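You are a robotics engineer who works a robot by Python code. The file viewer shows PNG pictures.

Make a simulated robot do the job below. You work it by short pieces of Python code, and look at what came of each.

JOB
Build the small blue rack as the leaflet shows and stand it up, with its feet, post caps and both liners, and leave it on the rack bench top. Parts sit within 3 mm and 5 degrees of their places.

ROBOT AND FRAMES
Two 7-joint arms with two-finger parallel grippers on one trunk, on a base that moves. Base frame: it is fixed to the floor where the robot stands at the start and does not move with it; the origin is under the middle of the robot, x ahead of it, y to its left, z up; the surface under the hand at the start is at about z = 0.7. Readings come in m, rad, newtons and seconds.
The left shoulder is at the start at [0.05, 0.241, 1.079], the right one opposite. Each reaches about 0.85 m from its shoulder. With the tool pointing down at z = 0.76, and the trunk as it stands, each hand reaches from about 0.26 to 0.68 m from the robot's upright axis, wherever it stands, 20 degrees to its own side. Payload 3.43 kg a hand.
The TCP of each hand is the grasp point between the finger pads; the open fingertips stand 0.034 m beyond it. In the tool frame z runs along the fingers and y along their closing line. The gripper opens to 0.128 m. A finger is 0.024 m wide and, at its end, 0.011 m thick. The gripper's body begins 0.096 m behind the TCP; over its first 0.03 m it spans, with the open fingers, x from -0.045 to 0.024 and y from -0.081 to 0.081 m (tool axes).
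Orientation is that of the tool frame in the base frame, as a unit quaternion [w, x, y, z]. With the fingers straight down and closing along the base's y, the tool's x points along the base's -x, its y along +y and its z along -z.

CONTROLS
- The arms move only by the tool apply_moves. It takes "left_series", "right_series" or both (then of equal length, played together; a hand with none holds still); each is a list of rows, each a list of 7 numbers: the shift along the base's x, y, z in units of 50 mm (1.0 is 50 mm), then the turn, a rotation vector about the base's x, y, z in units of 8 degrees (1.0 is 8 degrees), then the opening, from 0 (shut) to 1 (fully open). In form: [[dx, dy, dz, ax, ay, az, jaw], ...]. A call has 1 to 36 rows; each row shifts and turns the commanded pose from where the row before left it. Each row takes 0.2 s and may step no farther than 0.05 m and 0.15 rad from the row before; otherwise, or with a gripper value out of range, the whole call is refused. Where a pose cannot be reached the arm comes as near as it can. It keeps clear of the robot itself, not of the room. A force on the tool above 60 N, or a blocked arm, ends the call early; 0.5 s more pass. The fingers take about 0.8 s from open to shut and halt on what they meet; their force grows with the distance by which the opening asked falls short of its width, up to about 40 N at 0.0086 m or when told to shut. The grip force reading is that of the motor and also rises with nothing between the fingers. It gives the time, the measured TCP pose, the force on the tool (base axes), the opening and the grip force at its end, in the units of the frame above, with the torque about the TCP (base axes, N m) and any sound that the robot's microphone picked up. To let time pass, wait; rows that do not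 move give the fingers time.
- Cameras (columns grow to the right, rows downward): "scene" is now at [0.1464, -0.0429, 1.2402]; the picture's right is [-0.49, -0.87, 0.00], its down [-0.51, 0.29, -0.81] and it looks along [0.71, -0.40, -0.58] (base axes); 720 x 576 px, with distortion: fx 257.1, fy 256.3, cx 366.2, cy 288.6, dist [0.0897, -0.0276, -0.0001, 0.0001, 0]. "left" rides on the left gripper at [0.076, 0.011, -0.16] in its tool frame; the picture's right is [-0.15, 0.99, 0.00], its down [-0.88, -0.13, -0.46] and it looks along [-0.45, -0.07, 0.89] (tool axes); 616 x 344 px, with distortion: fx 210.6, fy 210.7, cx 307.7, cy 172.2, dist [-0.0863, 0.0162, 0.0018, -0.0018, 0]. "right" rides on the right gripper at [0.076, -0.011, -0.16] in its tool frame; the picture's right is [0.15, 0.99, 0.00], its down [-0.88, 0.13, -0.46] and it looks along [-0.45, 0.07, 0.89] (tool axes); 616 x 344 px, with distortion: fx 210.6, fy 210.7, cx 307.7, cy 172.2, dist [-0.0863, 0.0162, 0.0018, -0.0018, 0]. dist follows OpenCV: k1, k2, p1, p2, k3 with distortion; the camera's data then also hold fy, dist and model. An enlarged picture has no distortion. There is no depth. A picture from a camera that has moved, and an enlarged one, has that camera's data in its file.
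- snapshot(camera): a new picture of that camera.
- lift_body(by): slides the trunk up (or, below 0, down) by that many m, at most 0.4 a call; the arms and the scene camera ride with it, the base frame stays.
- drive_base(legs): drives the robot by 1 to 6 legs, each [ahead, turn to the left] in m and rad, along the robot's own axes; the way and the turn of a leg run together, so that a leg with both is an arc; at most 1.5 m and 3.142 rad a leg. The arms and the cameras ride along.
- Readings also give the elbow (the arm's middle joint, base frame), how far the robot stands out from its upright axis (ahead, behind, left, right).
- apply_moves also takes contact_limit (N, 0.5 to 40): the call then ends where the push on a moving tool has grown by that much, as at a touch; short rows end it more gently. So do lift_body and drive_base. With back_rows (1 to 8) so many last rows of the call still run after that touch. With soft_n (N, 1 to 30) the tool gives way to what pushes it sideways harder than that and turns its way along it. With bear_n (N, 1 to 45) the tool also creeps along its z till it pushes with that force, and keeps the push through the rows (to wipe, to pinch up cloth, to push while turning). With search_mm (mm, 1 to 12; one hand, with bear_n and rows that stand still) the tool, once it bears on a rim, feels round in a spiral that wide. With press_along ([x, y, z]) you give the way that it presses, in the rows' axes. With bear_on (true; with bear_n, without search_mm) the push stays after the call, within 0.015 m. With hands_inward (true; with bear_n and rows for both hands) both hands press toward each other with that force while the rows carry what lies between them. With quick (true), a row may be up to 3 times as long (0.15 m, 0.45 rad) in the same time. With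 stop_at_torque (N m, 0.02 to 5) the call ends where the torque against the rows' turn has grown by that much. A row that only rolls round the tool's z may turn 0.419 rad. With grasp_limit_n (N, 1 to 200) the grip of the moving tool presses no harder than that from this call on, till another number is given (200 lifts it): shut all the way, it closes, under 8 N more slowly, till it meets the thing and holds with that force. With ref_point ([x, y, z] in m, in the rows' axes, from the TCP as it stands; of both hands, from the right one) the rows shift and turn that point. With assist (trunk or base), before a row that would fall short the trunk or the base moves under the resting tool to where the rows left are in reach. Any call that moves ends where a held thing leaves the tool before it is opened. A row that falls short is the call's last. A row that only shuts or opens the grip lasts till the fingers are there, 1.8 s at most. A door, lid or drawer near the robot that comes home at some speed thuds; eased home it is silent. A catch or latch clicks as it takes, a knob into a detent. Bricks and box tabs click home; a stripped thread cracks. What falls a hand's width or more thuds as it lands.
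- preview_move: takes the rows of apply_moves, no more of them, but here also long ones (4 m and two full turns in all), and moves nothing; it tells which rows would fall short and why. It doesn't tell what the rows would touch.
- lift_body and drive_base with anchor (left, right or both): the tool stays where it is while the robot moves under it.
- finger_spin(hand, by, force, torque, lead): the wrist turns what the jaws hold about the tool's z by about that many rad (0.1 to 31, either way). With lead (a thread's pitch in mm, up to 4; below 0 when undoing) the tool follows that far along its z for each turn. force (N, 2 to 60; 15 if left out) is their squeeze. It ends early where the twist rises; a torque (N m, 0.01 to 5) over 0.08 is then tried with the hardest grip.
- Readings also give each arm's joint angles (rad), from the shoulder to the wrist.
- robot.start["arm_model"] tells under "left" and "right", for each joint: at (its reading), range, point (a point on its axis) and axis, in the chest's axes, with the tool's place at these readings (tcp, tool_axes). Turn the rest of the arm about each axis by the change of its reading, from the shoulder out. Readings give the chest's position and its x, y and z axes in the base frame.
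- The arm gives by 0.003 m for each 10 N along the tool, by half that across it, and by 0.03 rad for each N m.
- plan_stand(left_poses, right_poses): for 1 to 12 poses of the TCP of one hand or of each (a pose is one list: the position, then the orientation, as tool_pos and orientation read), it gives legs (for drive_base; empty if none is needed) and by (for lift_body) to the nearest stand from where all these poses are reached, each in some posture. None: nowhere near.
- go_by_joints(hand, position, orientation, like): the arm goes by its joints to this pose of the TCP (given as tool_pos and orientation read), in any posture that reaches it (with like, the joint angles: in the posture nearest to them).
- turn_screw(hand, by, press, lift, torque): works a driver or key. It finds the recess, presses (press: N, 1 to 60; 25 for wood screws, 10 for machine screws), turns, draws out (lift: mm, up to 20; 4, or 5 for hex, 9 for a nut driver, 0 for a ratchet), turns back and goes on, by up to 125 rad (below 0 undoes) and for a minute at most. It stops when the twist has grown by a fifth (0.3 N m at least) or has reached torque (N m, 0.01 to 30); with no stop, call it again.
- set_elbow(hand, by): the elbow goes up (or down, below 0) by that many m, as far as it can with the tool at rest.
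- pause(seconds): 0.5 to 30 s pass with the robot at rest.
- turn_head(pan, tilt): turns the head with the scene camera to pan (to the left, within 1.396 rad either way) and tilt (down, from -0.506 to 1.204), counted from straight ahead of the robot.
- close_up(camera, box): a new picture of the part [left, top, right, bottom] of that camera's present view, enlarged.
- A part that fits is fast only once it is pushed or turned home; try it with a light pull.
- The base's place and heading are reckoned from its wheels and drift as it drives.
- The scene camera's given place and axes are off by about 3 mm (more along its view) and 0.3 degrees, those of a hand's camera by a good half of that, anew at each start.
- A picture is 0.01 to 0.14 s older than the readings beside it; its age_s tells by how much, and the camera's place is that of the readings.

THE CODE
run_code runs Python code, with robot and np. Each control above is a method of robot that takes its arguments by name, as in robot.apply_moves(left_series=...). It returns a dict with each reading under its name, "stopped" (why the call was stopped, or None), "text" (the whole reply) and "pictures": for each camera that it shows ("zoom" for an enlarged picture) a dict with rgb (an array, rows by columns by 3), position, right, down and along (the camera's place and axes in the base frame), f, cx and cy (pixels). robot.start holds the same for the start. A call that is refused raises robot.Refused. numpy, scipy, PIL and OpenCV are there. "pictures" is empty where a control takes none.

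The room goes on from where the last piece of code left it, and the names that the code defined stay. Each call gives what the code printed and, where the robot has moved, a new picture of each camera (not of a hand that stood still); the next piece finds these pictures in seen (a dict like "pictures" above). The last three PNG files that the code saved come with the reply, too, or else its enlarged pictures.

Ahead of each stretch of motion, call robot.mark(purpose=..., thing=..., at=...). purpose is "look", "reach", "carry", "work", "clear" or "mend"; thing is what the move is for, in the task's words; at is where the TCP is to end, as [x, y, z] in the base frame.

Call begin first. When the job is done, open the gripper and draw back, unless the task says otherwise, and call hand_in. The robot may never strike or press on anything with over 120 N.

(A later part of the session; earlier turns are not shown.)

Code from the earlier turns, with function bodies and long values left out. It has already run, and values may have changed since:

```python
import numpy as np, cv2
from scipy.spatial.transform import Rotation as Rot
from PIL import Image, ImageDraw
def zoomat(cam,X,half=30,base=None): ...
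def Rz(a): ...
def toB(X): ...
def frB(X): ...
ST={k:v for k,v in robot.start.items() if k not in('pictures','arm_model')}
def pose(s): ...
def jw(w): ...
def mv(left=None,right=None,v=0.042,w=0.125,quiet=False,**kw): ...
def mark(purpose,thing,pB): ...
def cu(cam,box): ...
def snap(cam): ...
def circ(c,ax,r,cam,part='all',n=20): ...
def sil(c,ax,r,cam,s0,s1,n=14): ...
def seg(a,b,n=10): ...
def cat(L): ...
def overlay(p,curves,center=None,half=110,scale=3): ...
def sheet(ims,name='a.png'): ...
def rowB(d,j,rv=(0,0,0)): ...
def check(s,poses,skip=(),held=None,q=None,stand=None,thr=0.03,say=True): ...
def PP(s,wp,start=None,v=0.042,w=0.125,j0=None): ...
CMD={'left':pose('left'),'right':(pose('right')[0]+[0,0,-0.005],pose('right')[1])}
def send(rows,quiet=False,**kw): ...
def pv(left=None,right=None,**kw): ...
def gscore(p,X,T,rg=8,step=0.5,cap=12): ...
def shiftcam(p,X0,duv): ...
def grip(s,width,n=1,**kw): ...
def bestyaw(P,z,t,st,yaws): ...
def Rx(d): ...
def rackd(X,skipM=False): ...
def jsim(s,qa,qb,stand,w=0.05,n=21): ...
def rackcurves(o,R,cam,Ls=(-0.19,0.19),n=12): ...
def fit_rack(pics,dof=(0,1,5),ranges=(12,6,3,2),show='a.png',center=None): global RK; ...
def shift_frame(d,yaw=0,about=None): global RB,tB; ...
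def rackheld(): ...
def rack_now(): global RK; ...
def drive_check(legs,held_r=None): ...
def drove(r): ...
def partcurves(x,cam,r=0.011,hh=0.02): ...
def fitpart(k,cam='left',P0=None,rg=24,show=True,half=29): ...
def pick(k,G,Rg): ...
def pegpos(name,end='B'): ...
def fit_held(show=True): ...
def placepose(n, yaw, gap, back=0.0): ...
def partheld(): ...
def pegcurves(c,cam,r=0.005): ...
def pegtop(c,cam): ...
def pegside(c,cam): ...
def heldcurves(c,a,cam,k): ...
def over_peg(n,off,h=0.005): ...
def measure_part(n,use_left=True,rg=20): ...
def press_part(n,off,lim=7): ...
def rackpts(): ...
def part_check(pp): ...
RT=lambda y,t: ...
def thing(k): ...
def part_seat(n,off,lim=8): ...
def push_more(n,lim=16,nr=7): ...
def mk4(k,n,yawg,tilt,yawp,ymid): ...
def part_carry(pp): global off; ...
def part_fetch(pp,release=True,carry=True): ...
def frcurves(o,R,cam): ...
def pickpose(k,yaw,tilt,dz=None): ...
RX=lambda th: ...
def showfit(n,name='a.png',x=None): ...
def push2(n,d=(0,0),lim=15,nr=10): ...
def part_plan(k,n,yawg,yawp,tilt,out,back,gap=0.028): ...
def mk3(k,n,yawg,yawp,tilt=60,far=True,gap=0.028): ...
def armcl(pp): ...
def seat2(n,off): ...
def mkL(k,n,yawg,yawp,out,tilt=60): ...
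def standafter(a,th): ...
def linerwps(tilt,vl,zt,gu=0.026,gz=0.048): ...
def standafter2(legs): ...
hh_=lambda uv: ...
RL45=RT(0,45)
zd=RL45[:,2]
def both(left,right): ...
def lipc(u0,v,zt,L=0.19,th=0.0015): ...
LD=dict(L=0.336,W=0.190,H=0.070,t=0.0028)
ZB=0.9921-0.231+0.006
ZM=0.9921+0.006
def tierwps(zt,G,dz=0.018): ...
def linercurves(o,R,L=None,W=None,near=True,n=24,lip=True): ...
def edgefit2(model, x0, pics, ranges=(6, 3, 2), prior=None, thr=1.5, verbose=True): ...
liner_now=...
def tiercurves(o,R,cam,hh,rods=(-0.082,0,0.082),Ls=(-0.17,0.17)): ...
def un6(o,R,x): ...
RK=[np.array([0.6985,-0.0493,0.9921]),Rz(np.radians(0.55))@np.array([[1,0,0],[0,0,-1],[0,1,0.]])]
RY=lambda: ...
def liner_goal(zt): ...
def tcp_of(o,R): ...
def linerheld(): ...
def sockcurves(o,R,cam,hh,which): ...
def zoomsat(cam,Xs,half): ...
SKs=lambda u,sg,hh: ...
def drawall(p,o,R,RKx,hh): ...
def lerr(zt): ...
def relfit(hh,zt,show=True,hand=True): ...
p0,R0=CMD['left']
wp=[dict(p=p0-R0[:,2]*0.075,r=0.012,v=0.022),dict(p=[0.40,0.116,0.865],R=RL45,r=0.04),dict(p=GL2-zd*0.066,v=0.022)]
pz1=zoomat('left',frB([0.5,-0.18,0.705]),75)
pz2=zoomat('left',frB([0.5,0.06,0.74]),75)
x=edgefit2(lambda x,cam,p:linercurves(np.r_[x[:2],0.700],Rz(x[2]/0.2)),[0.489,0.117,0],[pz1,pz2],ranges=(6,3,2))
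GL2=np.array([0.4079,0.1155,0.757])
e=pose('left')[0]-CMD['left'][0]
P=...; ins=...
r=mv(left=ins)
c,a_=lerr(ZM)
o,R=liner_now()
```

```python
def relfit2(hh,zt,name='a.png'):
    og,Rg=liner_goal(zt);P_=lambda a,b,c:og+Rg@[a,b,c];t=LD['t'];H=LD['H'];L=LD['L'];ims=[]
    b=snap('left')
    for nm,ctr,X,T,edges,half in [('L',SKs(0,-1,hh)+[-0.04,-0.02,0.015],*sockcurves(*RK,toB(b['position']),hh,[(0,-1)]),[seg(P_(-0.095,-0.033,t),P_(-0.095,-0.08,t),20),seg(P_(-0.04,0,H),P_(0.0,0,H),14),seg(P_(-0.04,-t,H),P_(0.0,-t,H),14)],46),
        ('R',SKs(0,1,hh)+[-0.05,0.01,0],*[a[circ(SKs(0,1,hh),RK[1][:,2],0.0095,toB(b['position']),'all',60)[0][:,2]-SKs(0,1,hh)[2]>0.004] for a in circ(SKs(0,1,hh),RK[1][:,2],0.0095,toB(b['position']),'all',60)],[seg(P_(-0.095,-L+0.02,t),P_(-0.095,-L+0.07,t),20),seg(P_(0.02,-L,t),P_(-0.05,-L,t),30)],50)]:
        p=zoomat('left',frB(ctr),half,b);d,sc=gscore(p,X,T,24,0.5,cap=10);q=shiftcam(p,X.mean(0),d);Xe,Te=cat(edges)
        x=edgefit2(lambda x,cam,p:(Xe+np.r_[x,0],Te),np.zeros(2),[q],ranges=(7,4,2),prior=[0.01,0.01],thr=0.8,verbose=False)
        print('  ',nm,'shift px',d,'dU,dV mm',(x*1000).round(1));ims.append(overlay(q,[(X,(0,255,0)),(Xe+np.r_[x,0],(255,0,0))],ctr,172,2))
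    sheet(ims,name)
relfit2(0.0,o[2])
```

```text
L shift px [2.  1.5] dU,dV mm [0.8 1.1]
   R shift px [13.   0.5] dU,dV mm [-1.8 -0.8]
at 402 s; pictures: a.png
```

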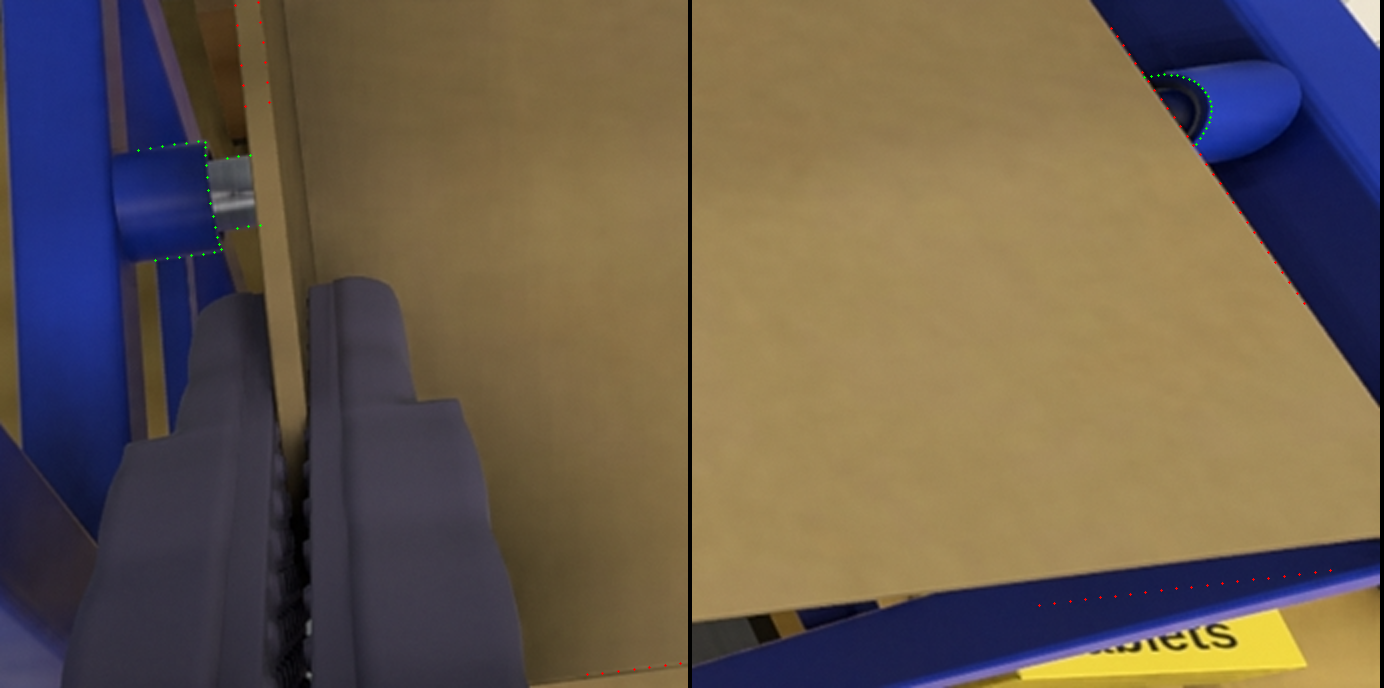

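```python
r=send({'left_series':[rowB([-0.001,-0.0006,-0.002],0),rowB([0,0,-0.002],0),rowB([0,0,0],0)]})
c,a_=lerr(ZM);print(c*1000,a_)
o,R=liner_now();relfit2(0.0,max(o[2],ZM))
A=zoomat('scene',frB(SKs(0,1,0)),48);og,Rg=liner_goal(ZM);d,_=gscore(A,*sockcurves(*RK,toB(A['position']),0,[(0,1),(-0.082,1),(0.082,1)]),8,0.5);A=shiftcam(A,SKs(0,1,0),d)
sheet([overlay(A,[(linercurves(og,Rg,n=90)[0],(255,0,0)),(sockcurves(*RK,toB(A['position']),0,[(0,1),(-0.082,1),(0.082,1)])[0],(0,255,0))],SKs(0,1,0),170,3)],'b.png')
```

```text
t=403.2 stopped:  [] chest z 1.171
  left p [0.6162 0.1168 1.0547] err [-0.1 -1.1 -0.3] z [ 0.711  0.009 -0.704] y [ 0.011 -1.    -0.001] F [-0.  -0.6 -0.3] M [0.05 0.07 0.02] w 0.0025 
      q [ 1.88  0.36 -1.86  1.46 -2.06  1.37  1.56] elb [0.38 0.41 1.25]
[-1.5805 -1.5224 -0.1824] [ 0.0818 -0.2896  0.0878]
   L shift px [ 2.5 -1. ] dU,dV mm [-0.   0.5]
   R shift px [ 9. -3.] dU,dV mm [ 1.3 -0.3]
at 403 s; pictures: scene, left, a.png, b.png
```

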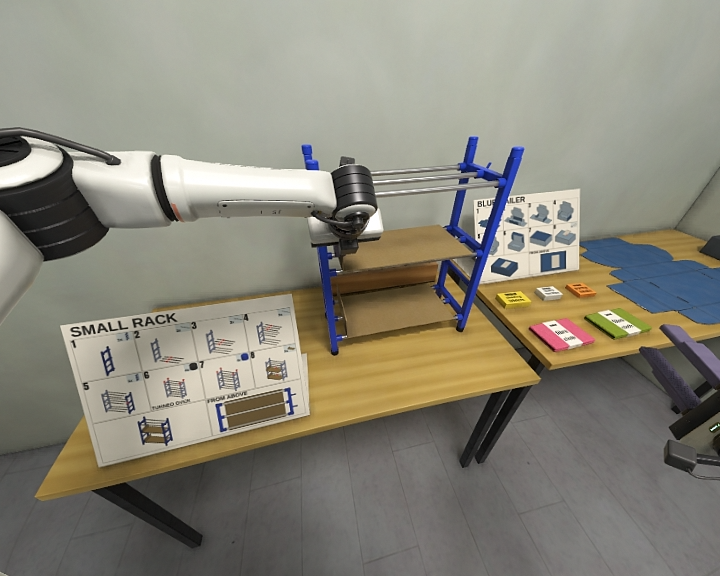

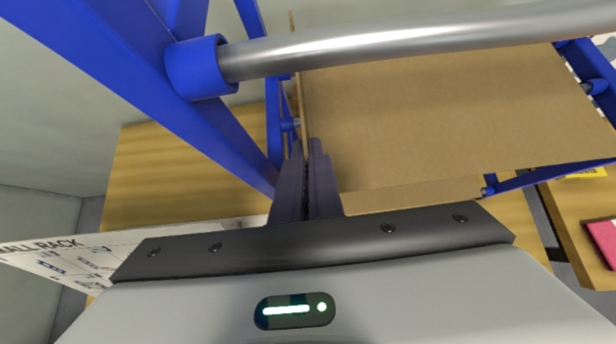

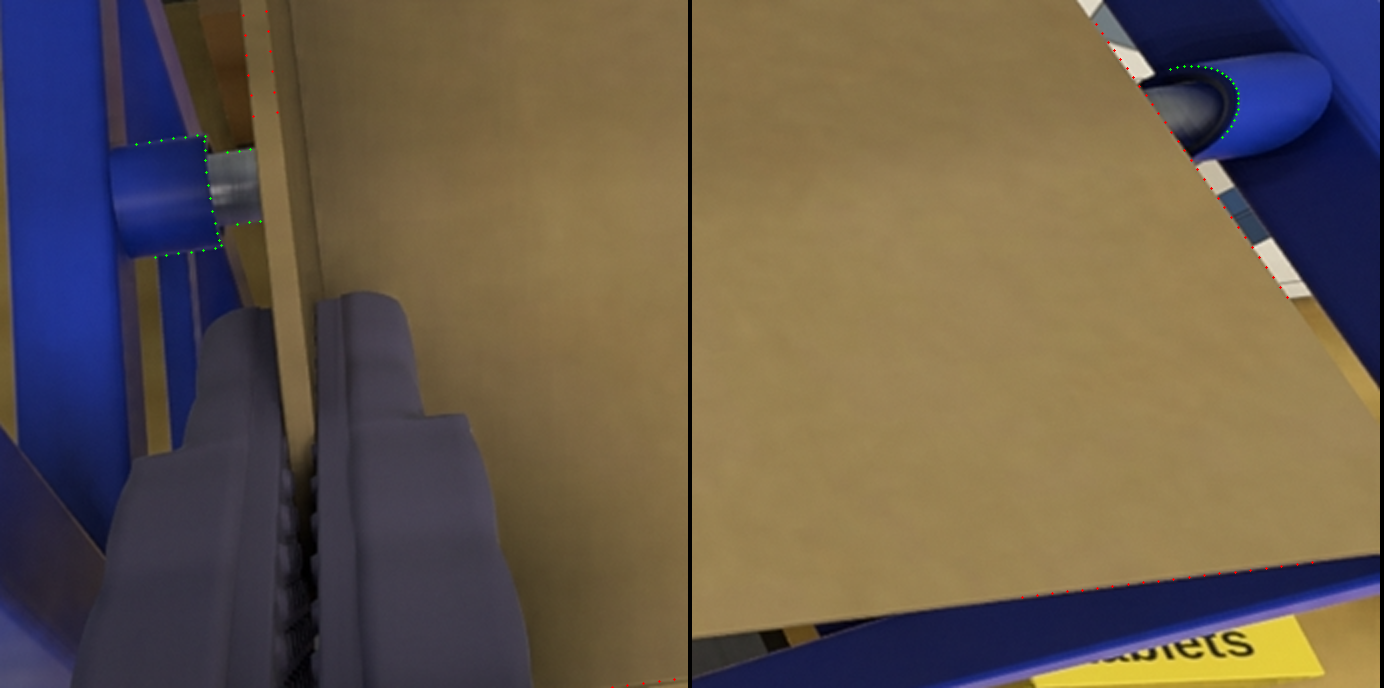

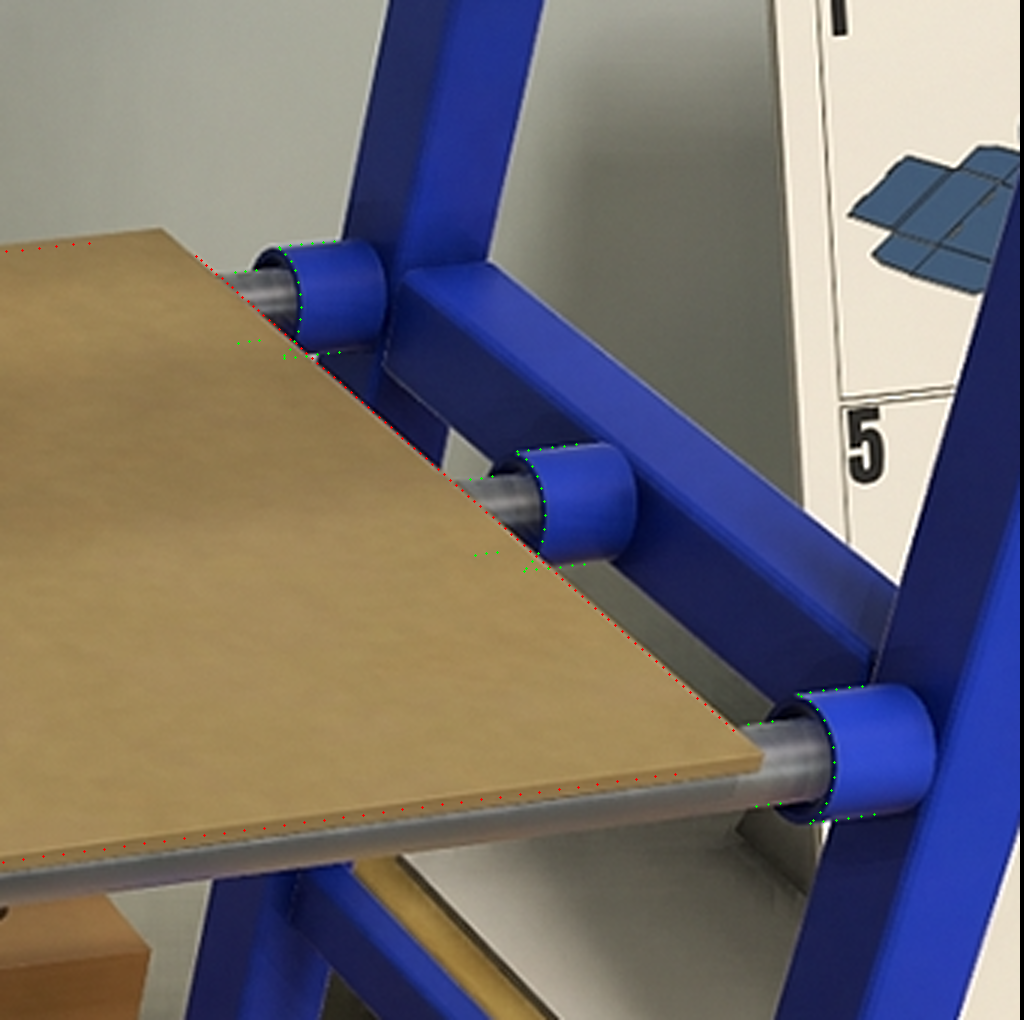

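```python
mark('clear','second liner',pose('left')[0]-zd*0.075);grip('left',0.012)
relfit2(0.0,ZM)
def sceneview(hh,zt,sg):
    A=zoomat('scene',frB(SKs(0,sg,hh)+[0,0,0.015*(sg<0)]),48);og,Rg=liner_goal(zt);S=[(0,sg),(-0.082,sg)]+([(0.082,sg)] if sg>0 else []);d,_=gscore(A,*sockcurves(*RK,toB(A['position']),hh,S),8,0.5);A=shiftcam(A,SKs(0,sg,hh),d)
    C=cat([linercurves(og,Rg,n=90),seg(og+Rg@[-0.095,0,0],og+Rg@[-0.095,0,0.07],20),seg(og+Rg@[-0.095,0,0],og+Rg@[-0.095,-0.34,0],60)])[0]
    return overlay(A,[(C,(255,0,0)),(sockcurves(*RK,toB(A['position']),hh,S)[0],(0,255,0))],SKs(0,sg,hh)+[0,0,0.015*(sg<0)],170,2)
sheet([sceneview(0,ZM,1)],'b.png')
```

```text
t=404.2 stopped:  [] chest z 1.171
  left p [0.6162 0.1167 1.0545] err [-0.1 -1.2 -0.5] z [ 0.711  0.009 -0.704] y [ 0.011 -1.    -0.001] F [ 0.8 -0.1  0.5] M [0.01 0.01 0.  ] w 0.0125 
      q [ 1.88  0.36 -1.86  1.46 -2.06  1.37  1.56] elb [0.38 0.41 1.25]
   L shift px [ 2.5 -1. ] dU,dV mm [-0.1  0.5]
   R shift px [ 9.  -2.5] dU,dV mm [ 1.4 -0.3]
at 404 s; pictures: scene, left, a.png, b.png
```

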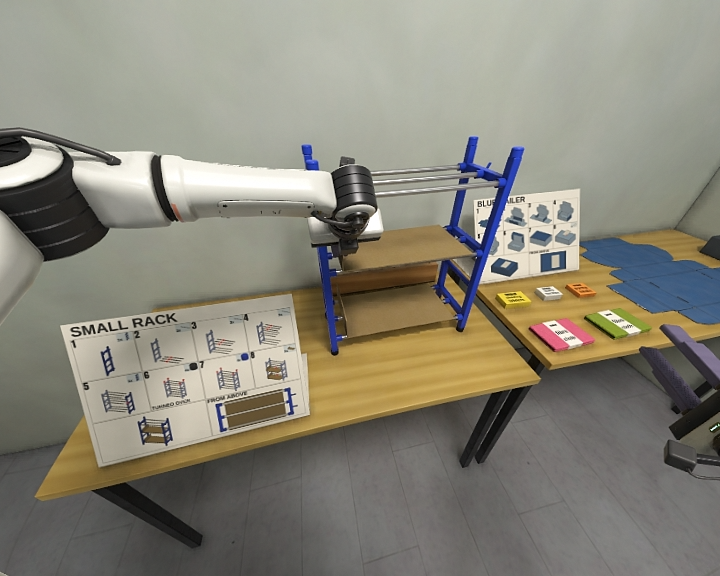

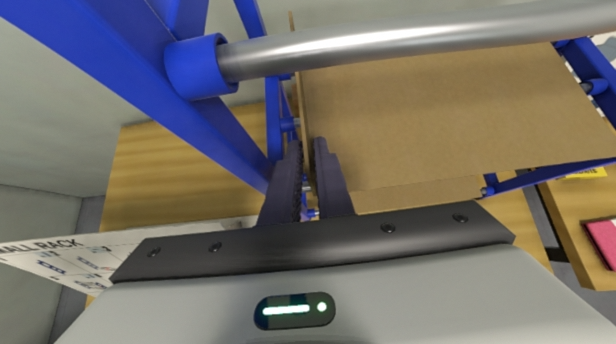

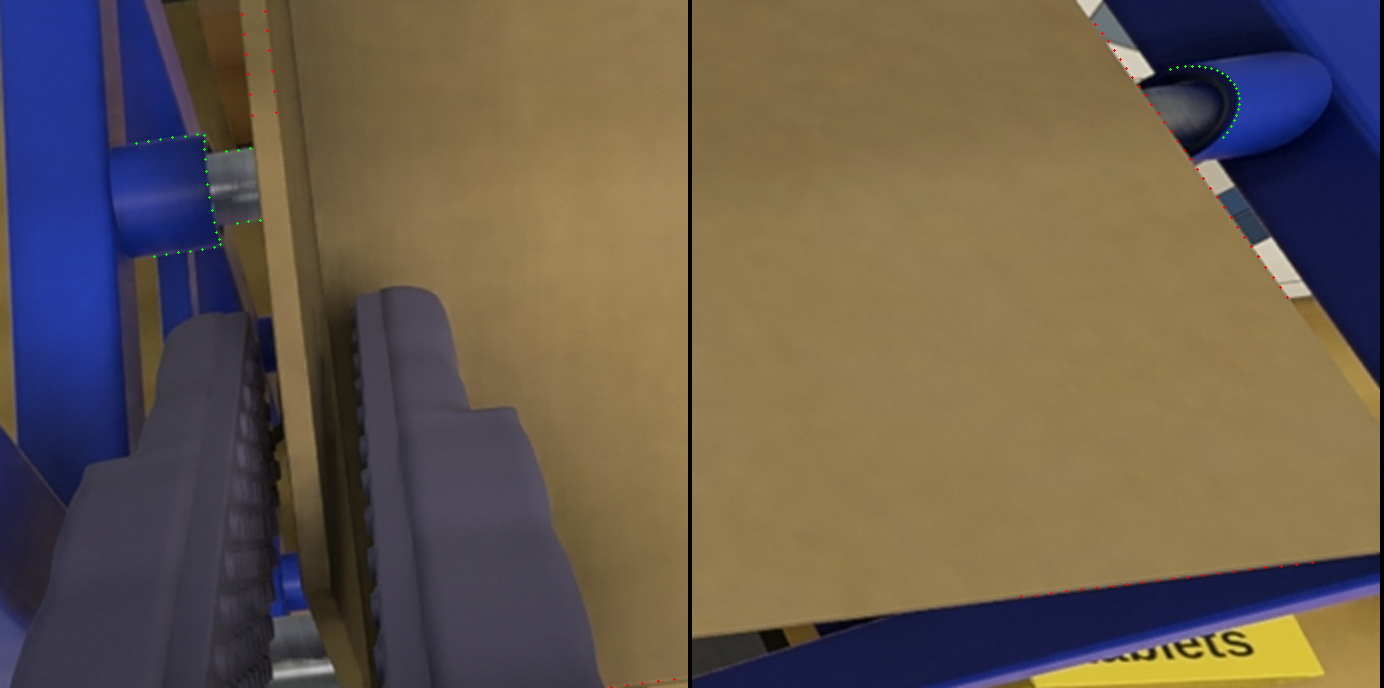

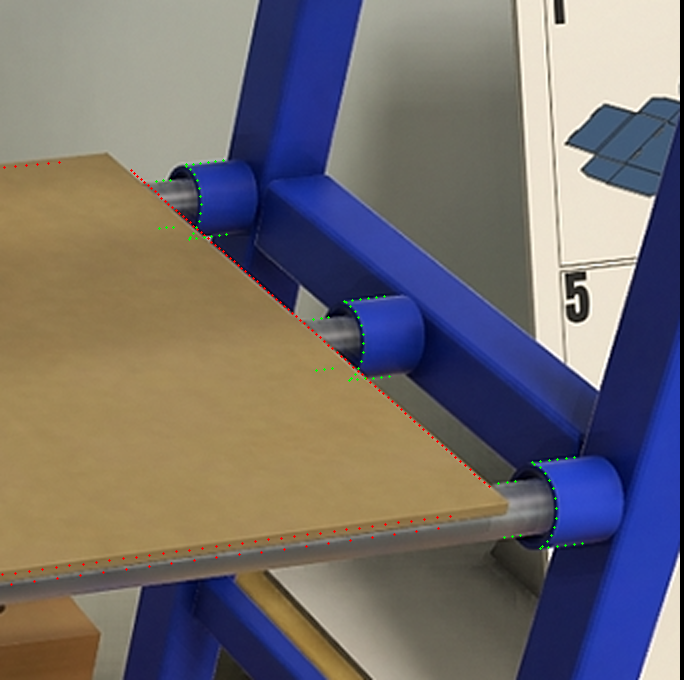

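```python
p0,R0=CMD['left']
wp=[dict(p=p0-R0[:,2]*0.078,r=0.012,v=0.022),dict(p=[0.47,0.17,1.16],R=RT(-15,47),r=0.05),dict(p=[0.39,0.33,1.20],R=RT(-50,50),j=jw(0.07))]
P=PP('left',wp,CMD['left']);Q,b=check('left',P[3:],thr=0.08,skip=['lips']);t=pv(left=wp);print(t)
if t=='ok':
    mark('clear','the small blue rack',wp[-1]['p']);r=mv(left=wp)
    Image.fromarray(np.vstack([np.hstack([sceneview(0,ZM,-1),sceneview(0,ZM,1)]),np.hstack([sceneview(-0.231,ZB,-1),sceneview(-0.231,ZB,1)])])).save('a.png')
    sheet([np.asarray(cu('scene',[262,125,562,365])['rgb']).astype(np.uint8)],'b.png')
```

```text
left 23 rows; q [ 2.24  1.43 -1.38  2.26 -1.22  1.5   0.46] m 0.23 err 0.000 {'rack': (0.012, 'hand', 1)}
ok
t=407.3 stopped:  [] chest z 1.172
  left p [0.3891 0.3305 1.2025] err [-0.9  0.5  2.5] z [ 0.414 -0.494 -0.765] y [-0.766 -0.643  0.001] F [ 0.7 -0.1  0.4] M [ 0.02 -0.05  0.01] w 0.0702 
      q [ 2.24  1.43 -1.39  2.26 -1.22  1.5   0.46] elb [0.24 0.69 1.21]
at 407 s; pictures: scene, left, a.png, b.png
```

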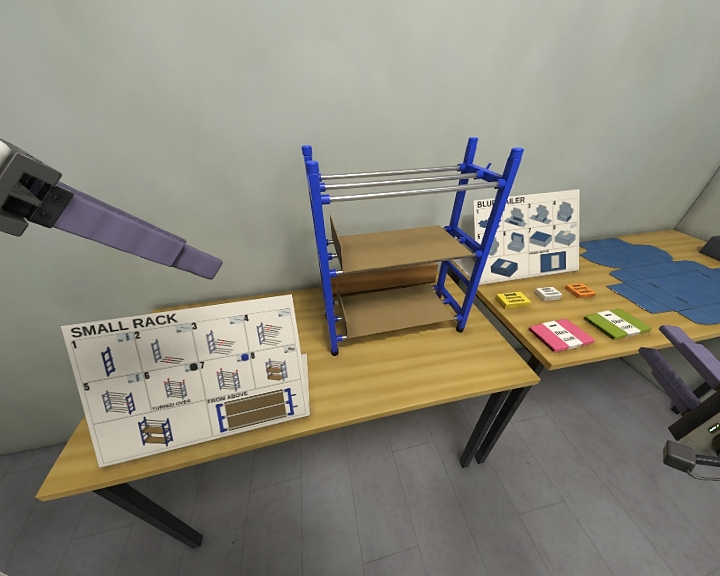

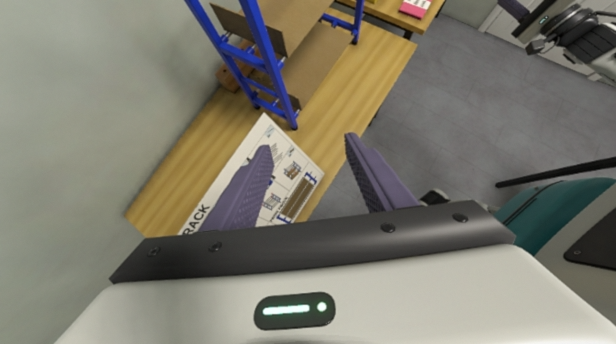

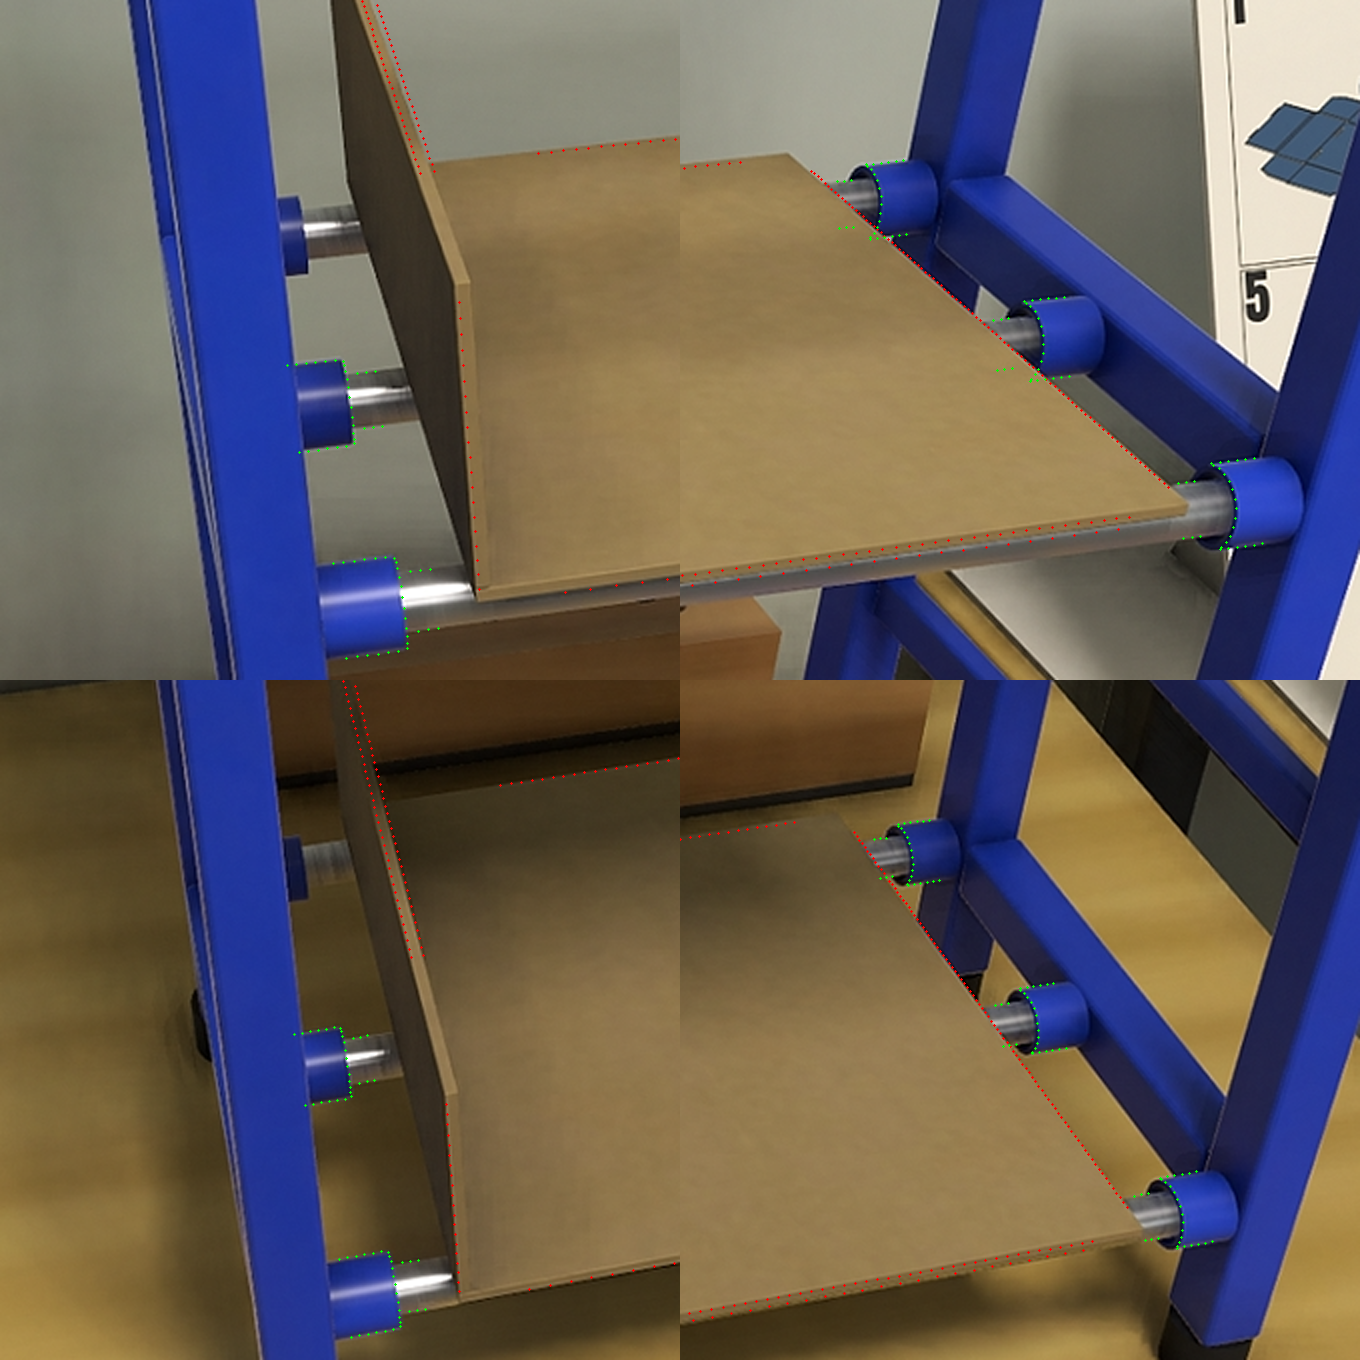

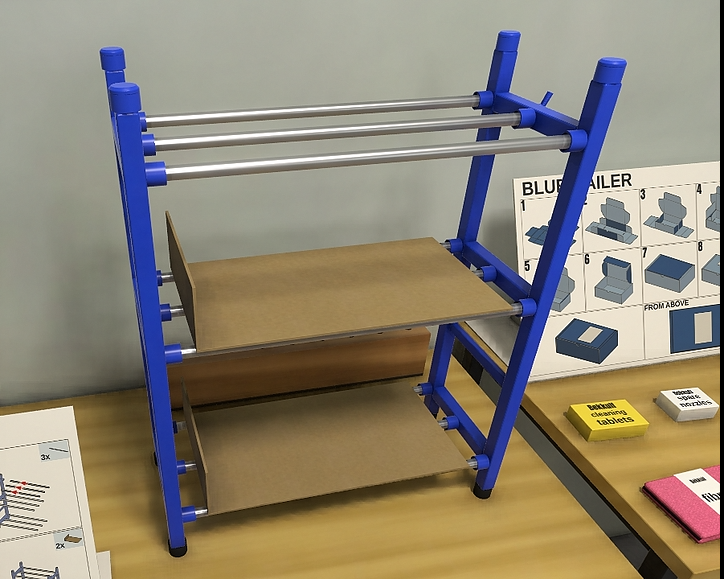

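```python
def fitrel(hh,zt):
    pics=zoomsat('scene',[SKs(0,-1,hh)+[0,0,0.015],SKs(0,1,hh)],48);og,Rg=liner_goal(zt);t=LD['t'];L=LD['L'];out=[]
    for sg,A in zip((-1,1),pics):
        S=[(0,sg),(-0.082,sg)]+([(0.082,sg)] if sg>0 else [])
        X,T=sockcurves(*RK,toB(A['position']),hh,S);k=X[:,2]>SKs(0,sg,hh)[2]-(0.002 if sg>0 else 1)
        d,_=gscore(A,X[k],T[k],6,0.25,cap=20);A=shiftcam(A,SKs(0,sg,hh),d)
        b0,b1=(-0.005,-0.06) if sg<0 else (-L+0.005,-L+0.06);P_=lambda a,b,c:og+Rg@[a,b,c]
        far=seg(P_(0.095,b0-0.02*(sg<0),t),P_(0.095,b1,t),30)
        x=edgefit2(lambda x,c,p:(far[0]+[x[0],0,0],far[1]),[0.],[A],ranges=(4,2),prior=[0.02],thr=0.8,verbose=False);out.append(round(x[0]*1000,1))
    return out
print('far edge dU left,right  M',fitrel(0,ZM),' B',fitrel(-0.231,ZB))
ims=[]
for hh,zt in((0,ZM),(-0.231,ZB)):
    og,Rg=liner_goal(zt);A=zoomat('left',frB(og+[0,0,0.03]),42);cam=toB(A['position'])
    X,T=cat([sil(RK[0]+RK[1]@[0,hh,-0.1845],RK[1][:,2],0.0095,cam,-0.012,0,4)]+[seg(RK[0]+RK[1]@[u+i*0.0098,hh+0.02,-0.2085+i*0.0088],RK[0]+RK[1]@[u+i*0.0098,hh+0.09,-0.2085+i*0.0088],14) for u in(-0.082,0.082) for i in(-1,1)])
    X,T=cat([seg(RK[0]+RK[1]@[u+i*0.0095,hh+0.02,-0.2085-i*0.0085],RK[0]+RK[1]@[u+i*0.0095,hh+0.09,-0.2085-i*0.0085],14) for u in(-0.082,0.082) for i in(-1,1)])
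    d,_=gscore(A,X,T,10,0.5);C=cat([seg(og+Rg@[a,0,0],og+Rg@[a,0,0.07],14) for a in(-0.095,0.095)]+[seg(og+Rg@[-0.095,0,0.07],og+Rg@[0.095,0,0.07],30)])[0]
    ims.append(overlay(A,[(X,(0,255,0)),(C,(255,0,0))],scale=1));print(d)
sheet([cv2.resize(np.vstack(ims),None,fx=1.6,fy=1.6,interpolation=cv2.INTER_CUBIC)])
row=[]
for end,hh in(('T',0.232),('B',-0.280)):
    row.append(np.hstack([overlay(zoomat('scene',frB(RK[0]+RK[1]@[u,hh,l]),48),[],RK[0]+RK[1]@[u,hh,l],70,2) for u,l in((0.082,-0.2085),(-0.082,-0.2085),(0.082,0.2085),(-0.082,0.2085))]))
Image.fromarray(np.vstack(row)).save('b.png')
```

```text
far edge dU left,right  M [np.float64(1.2), np.float64(2.9)]  B [np.float64(0.4), np.float64(1.8)]
[-5.5 -3.5]
[-1.5  4. ]
at 407 s; pictures: a.png, b.png
```

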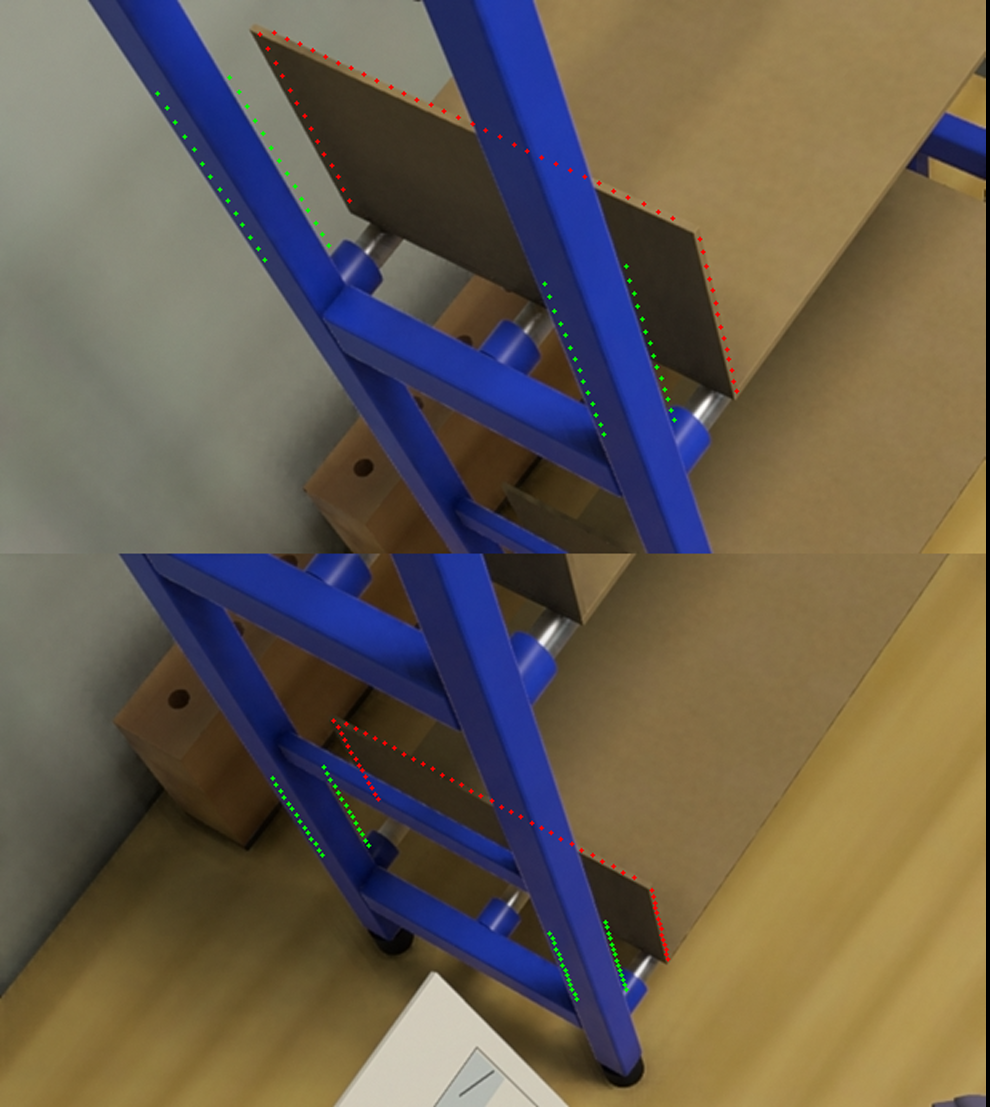

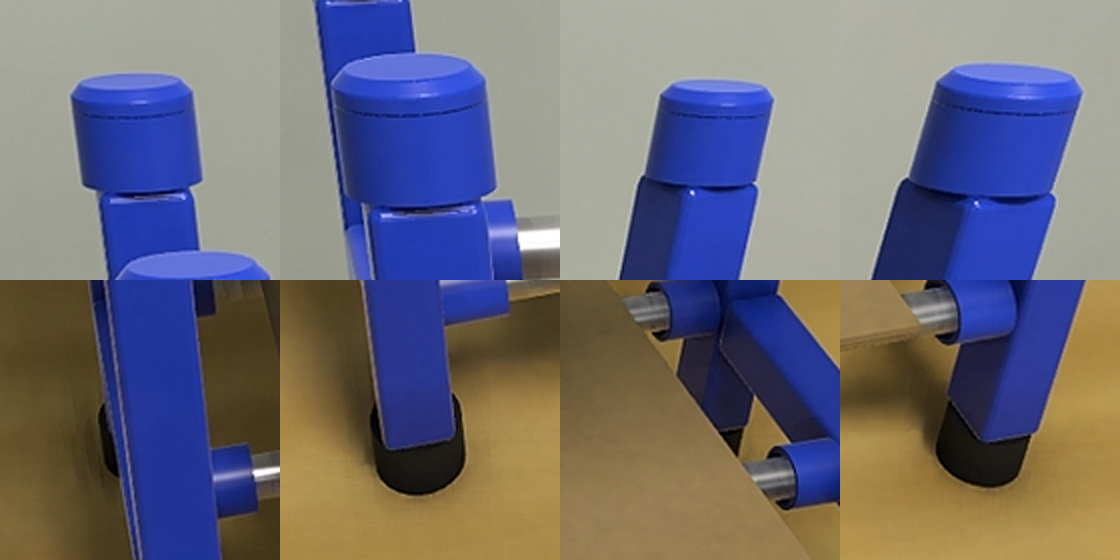

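Request:
hand_in()

```text
Handed in.
```

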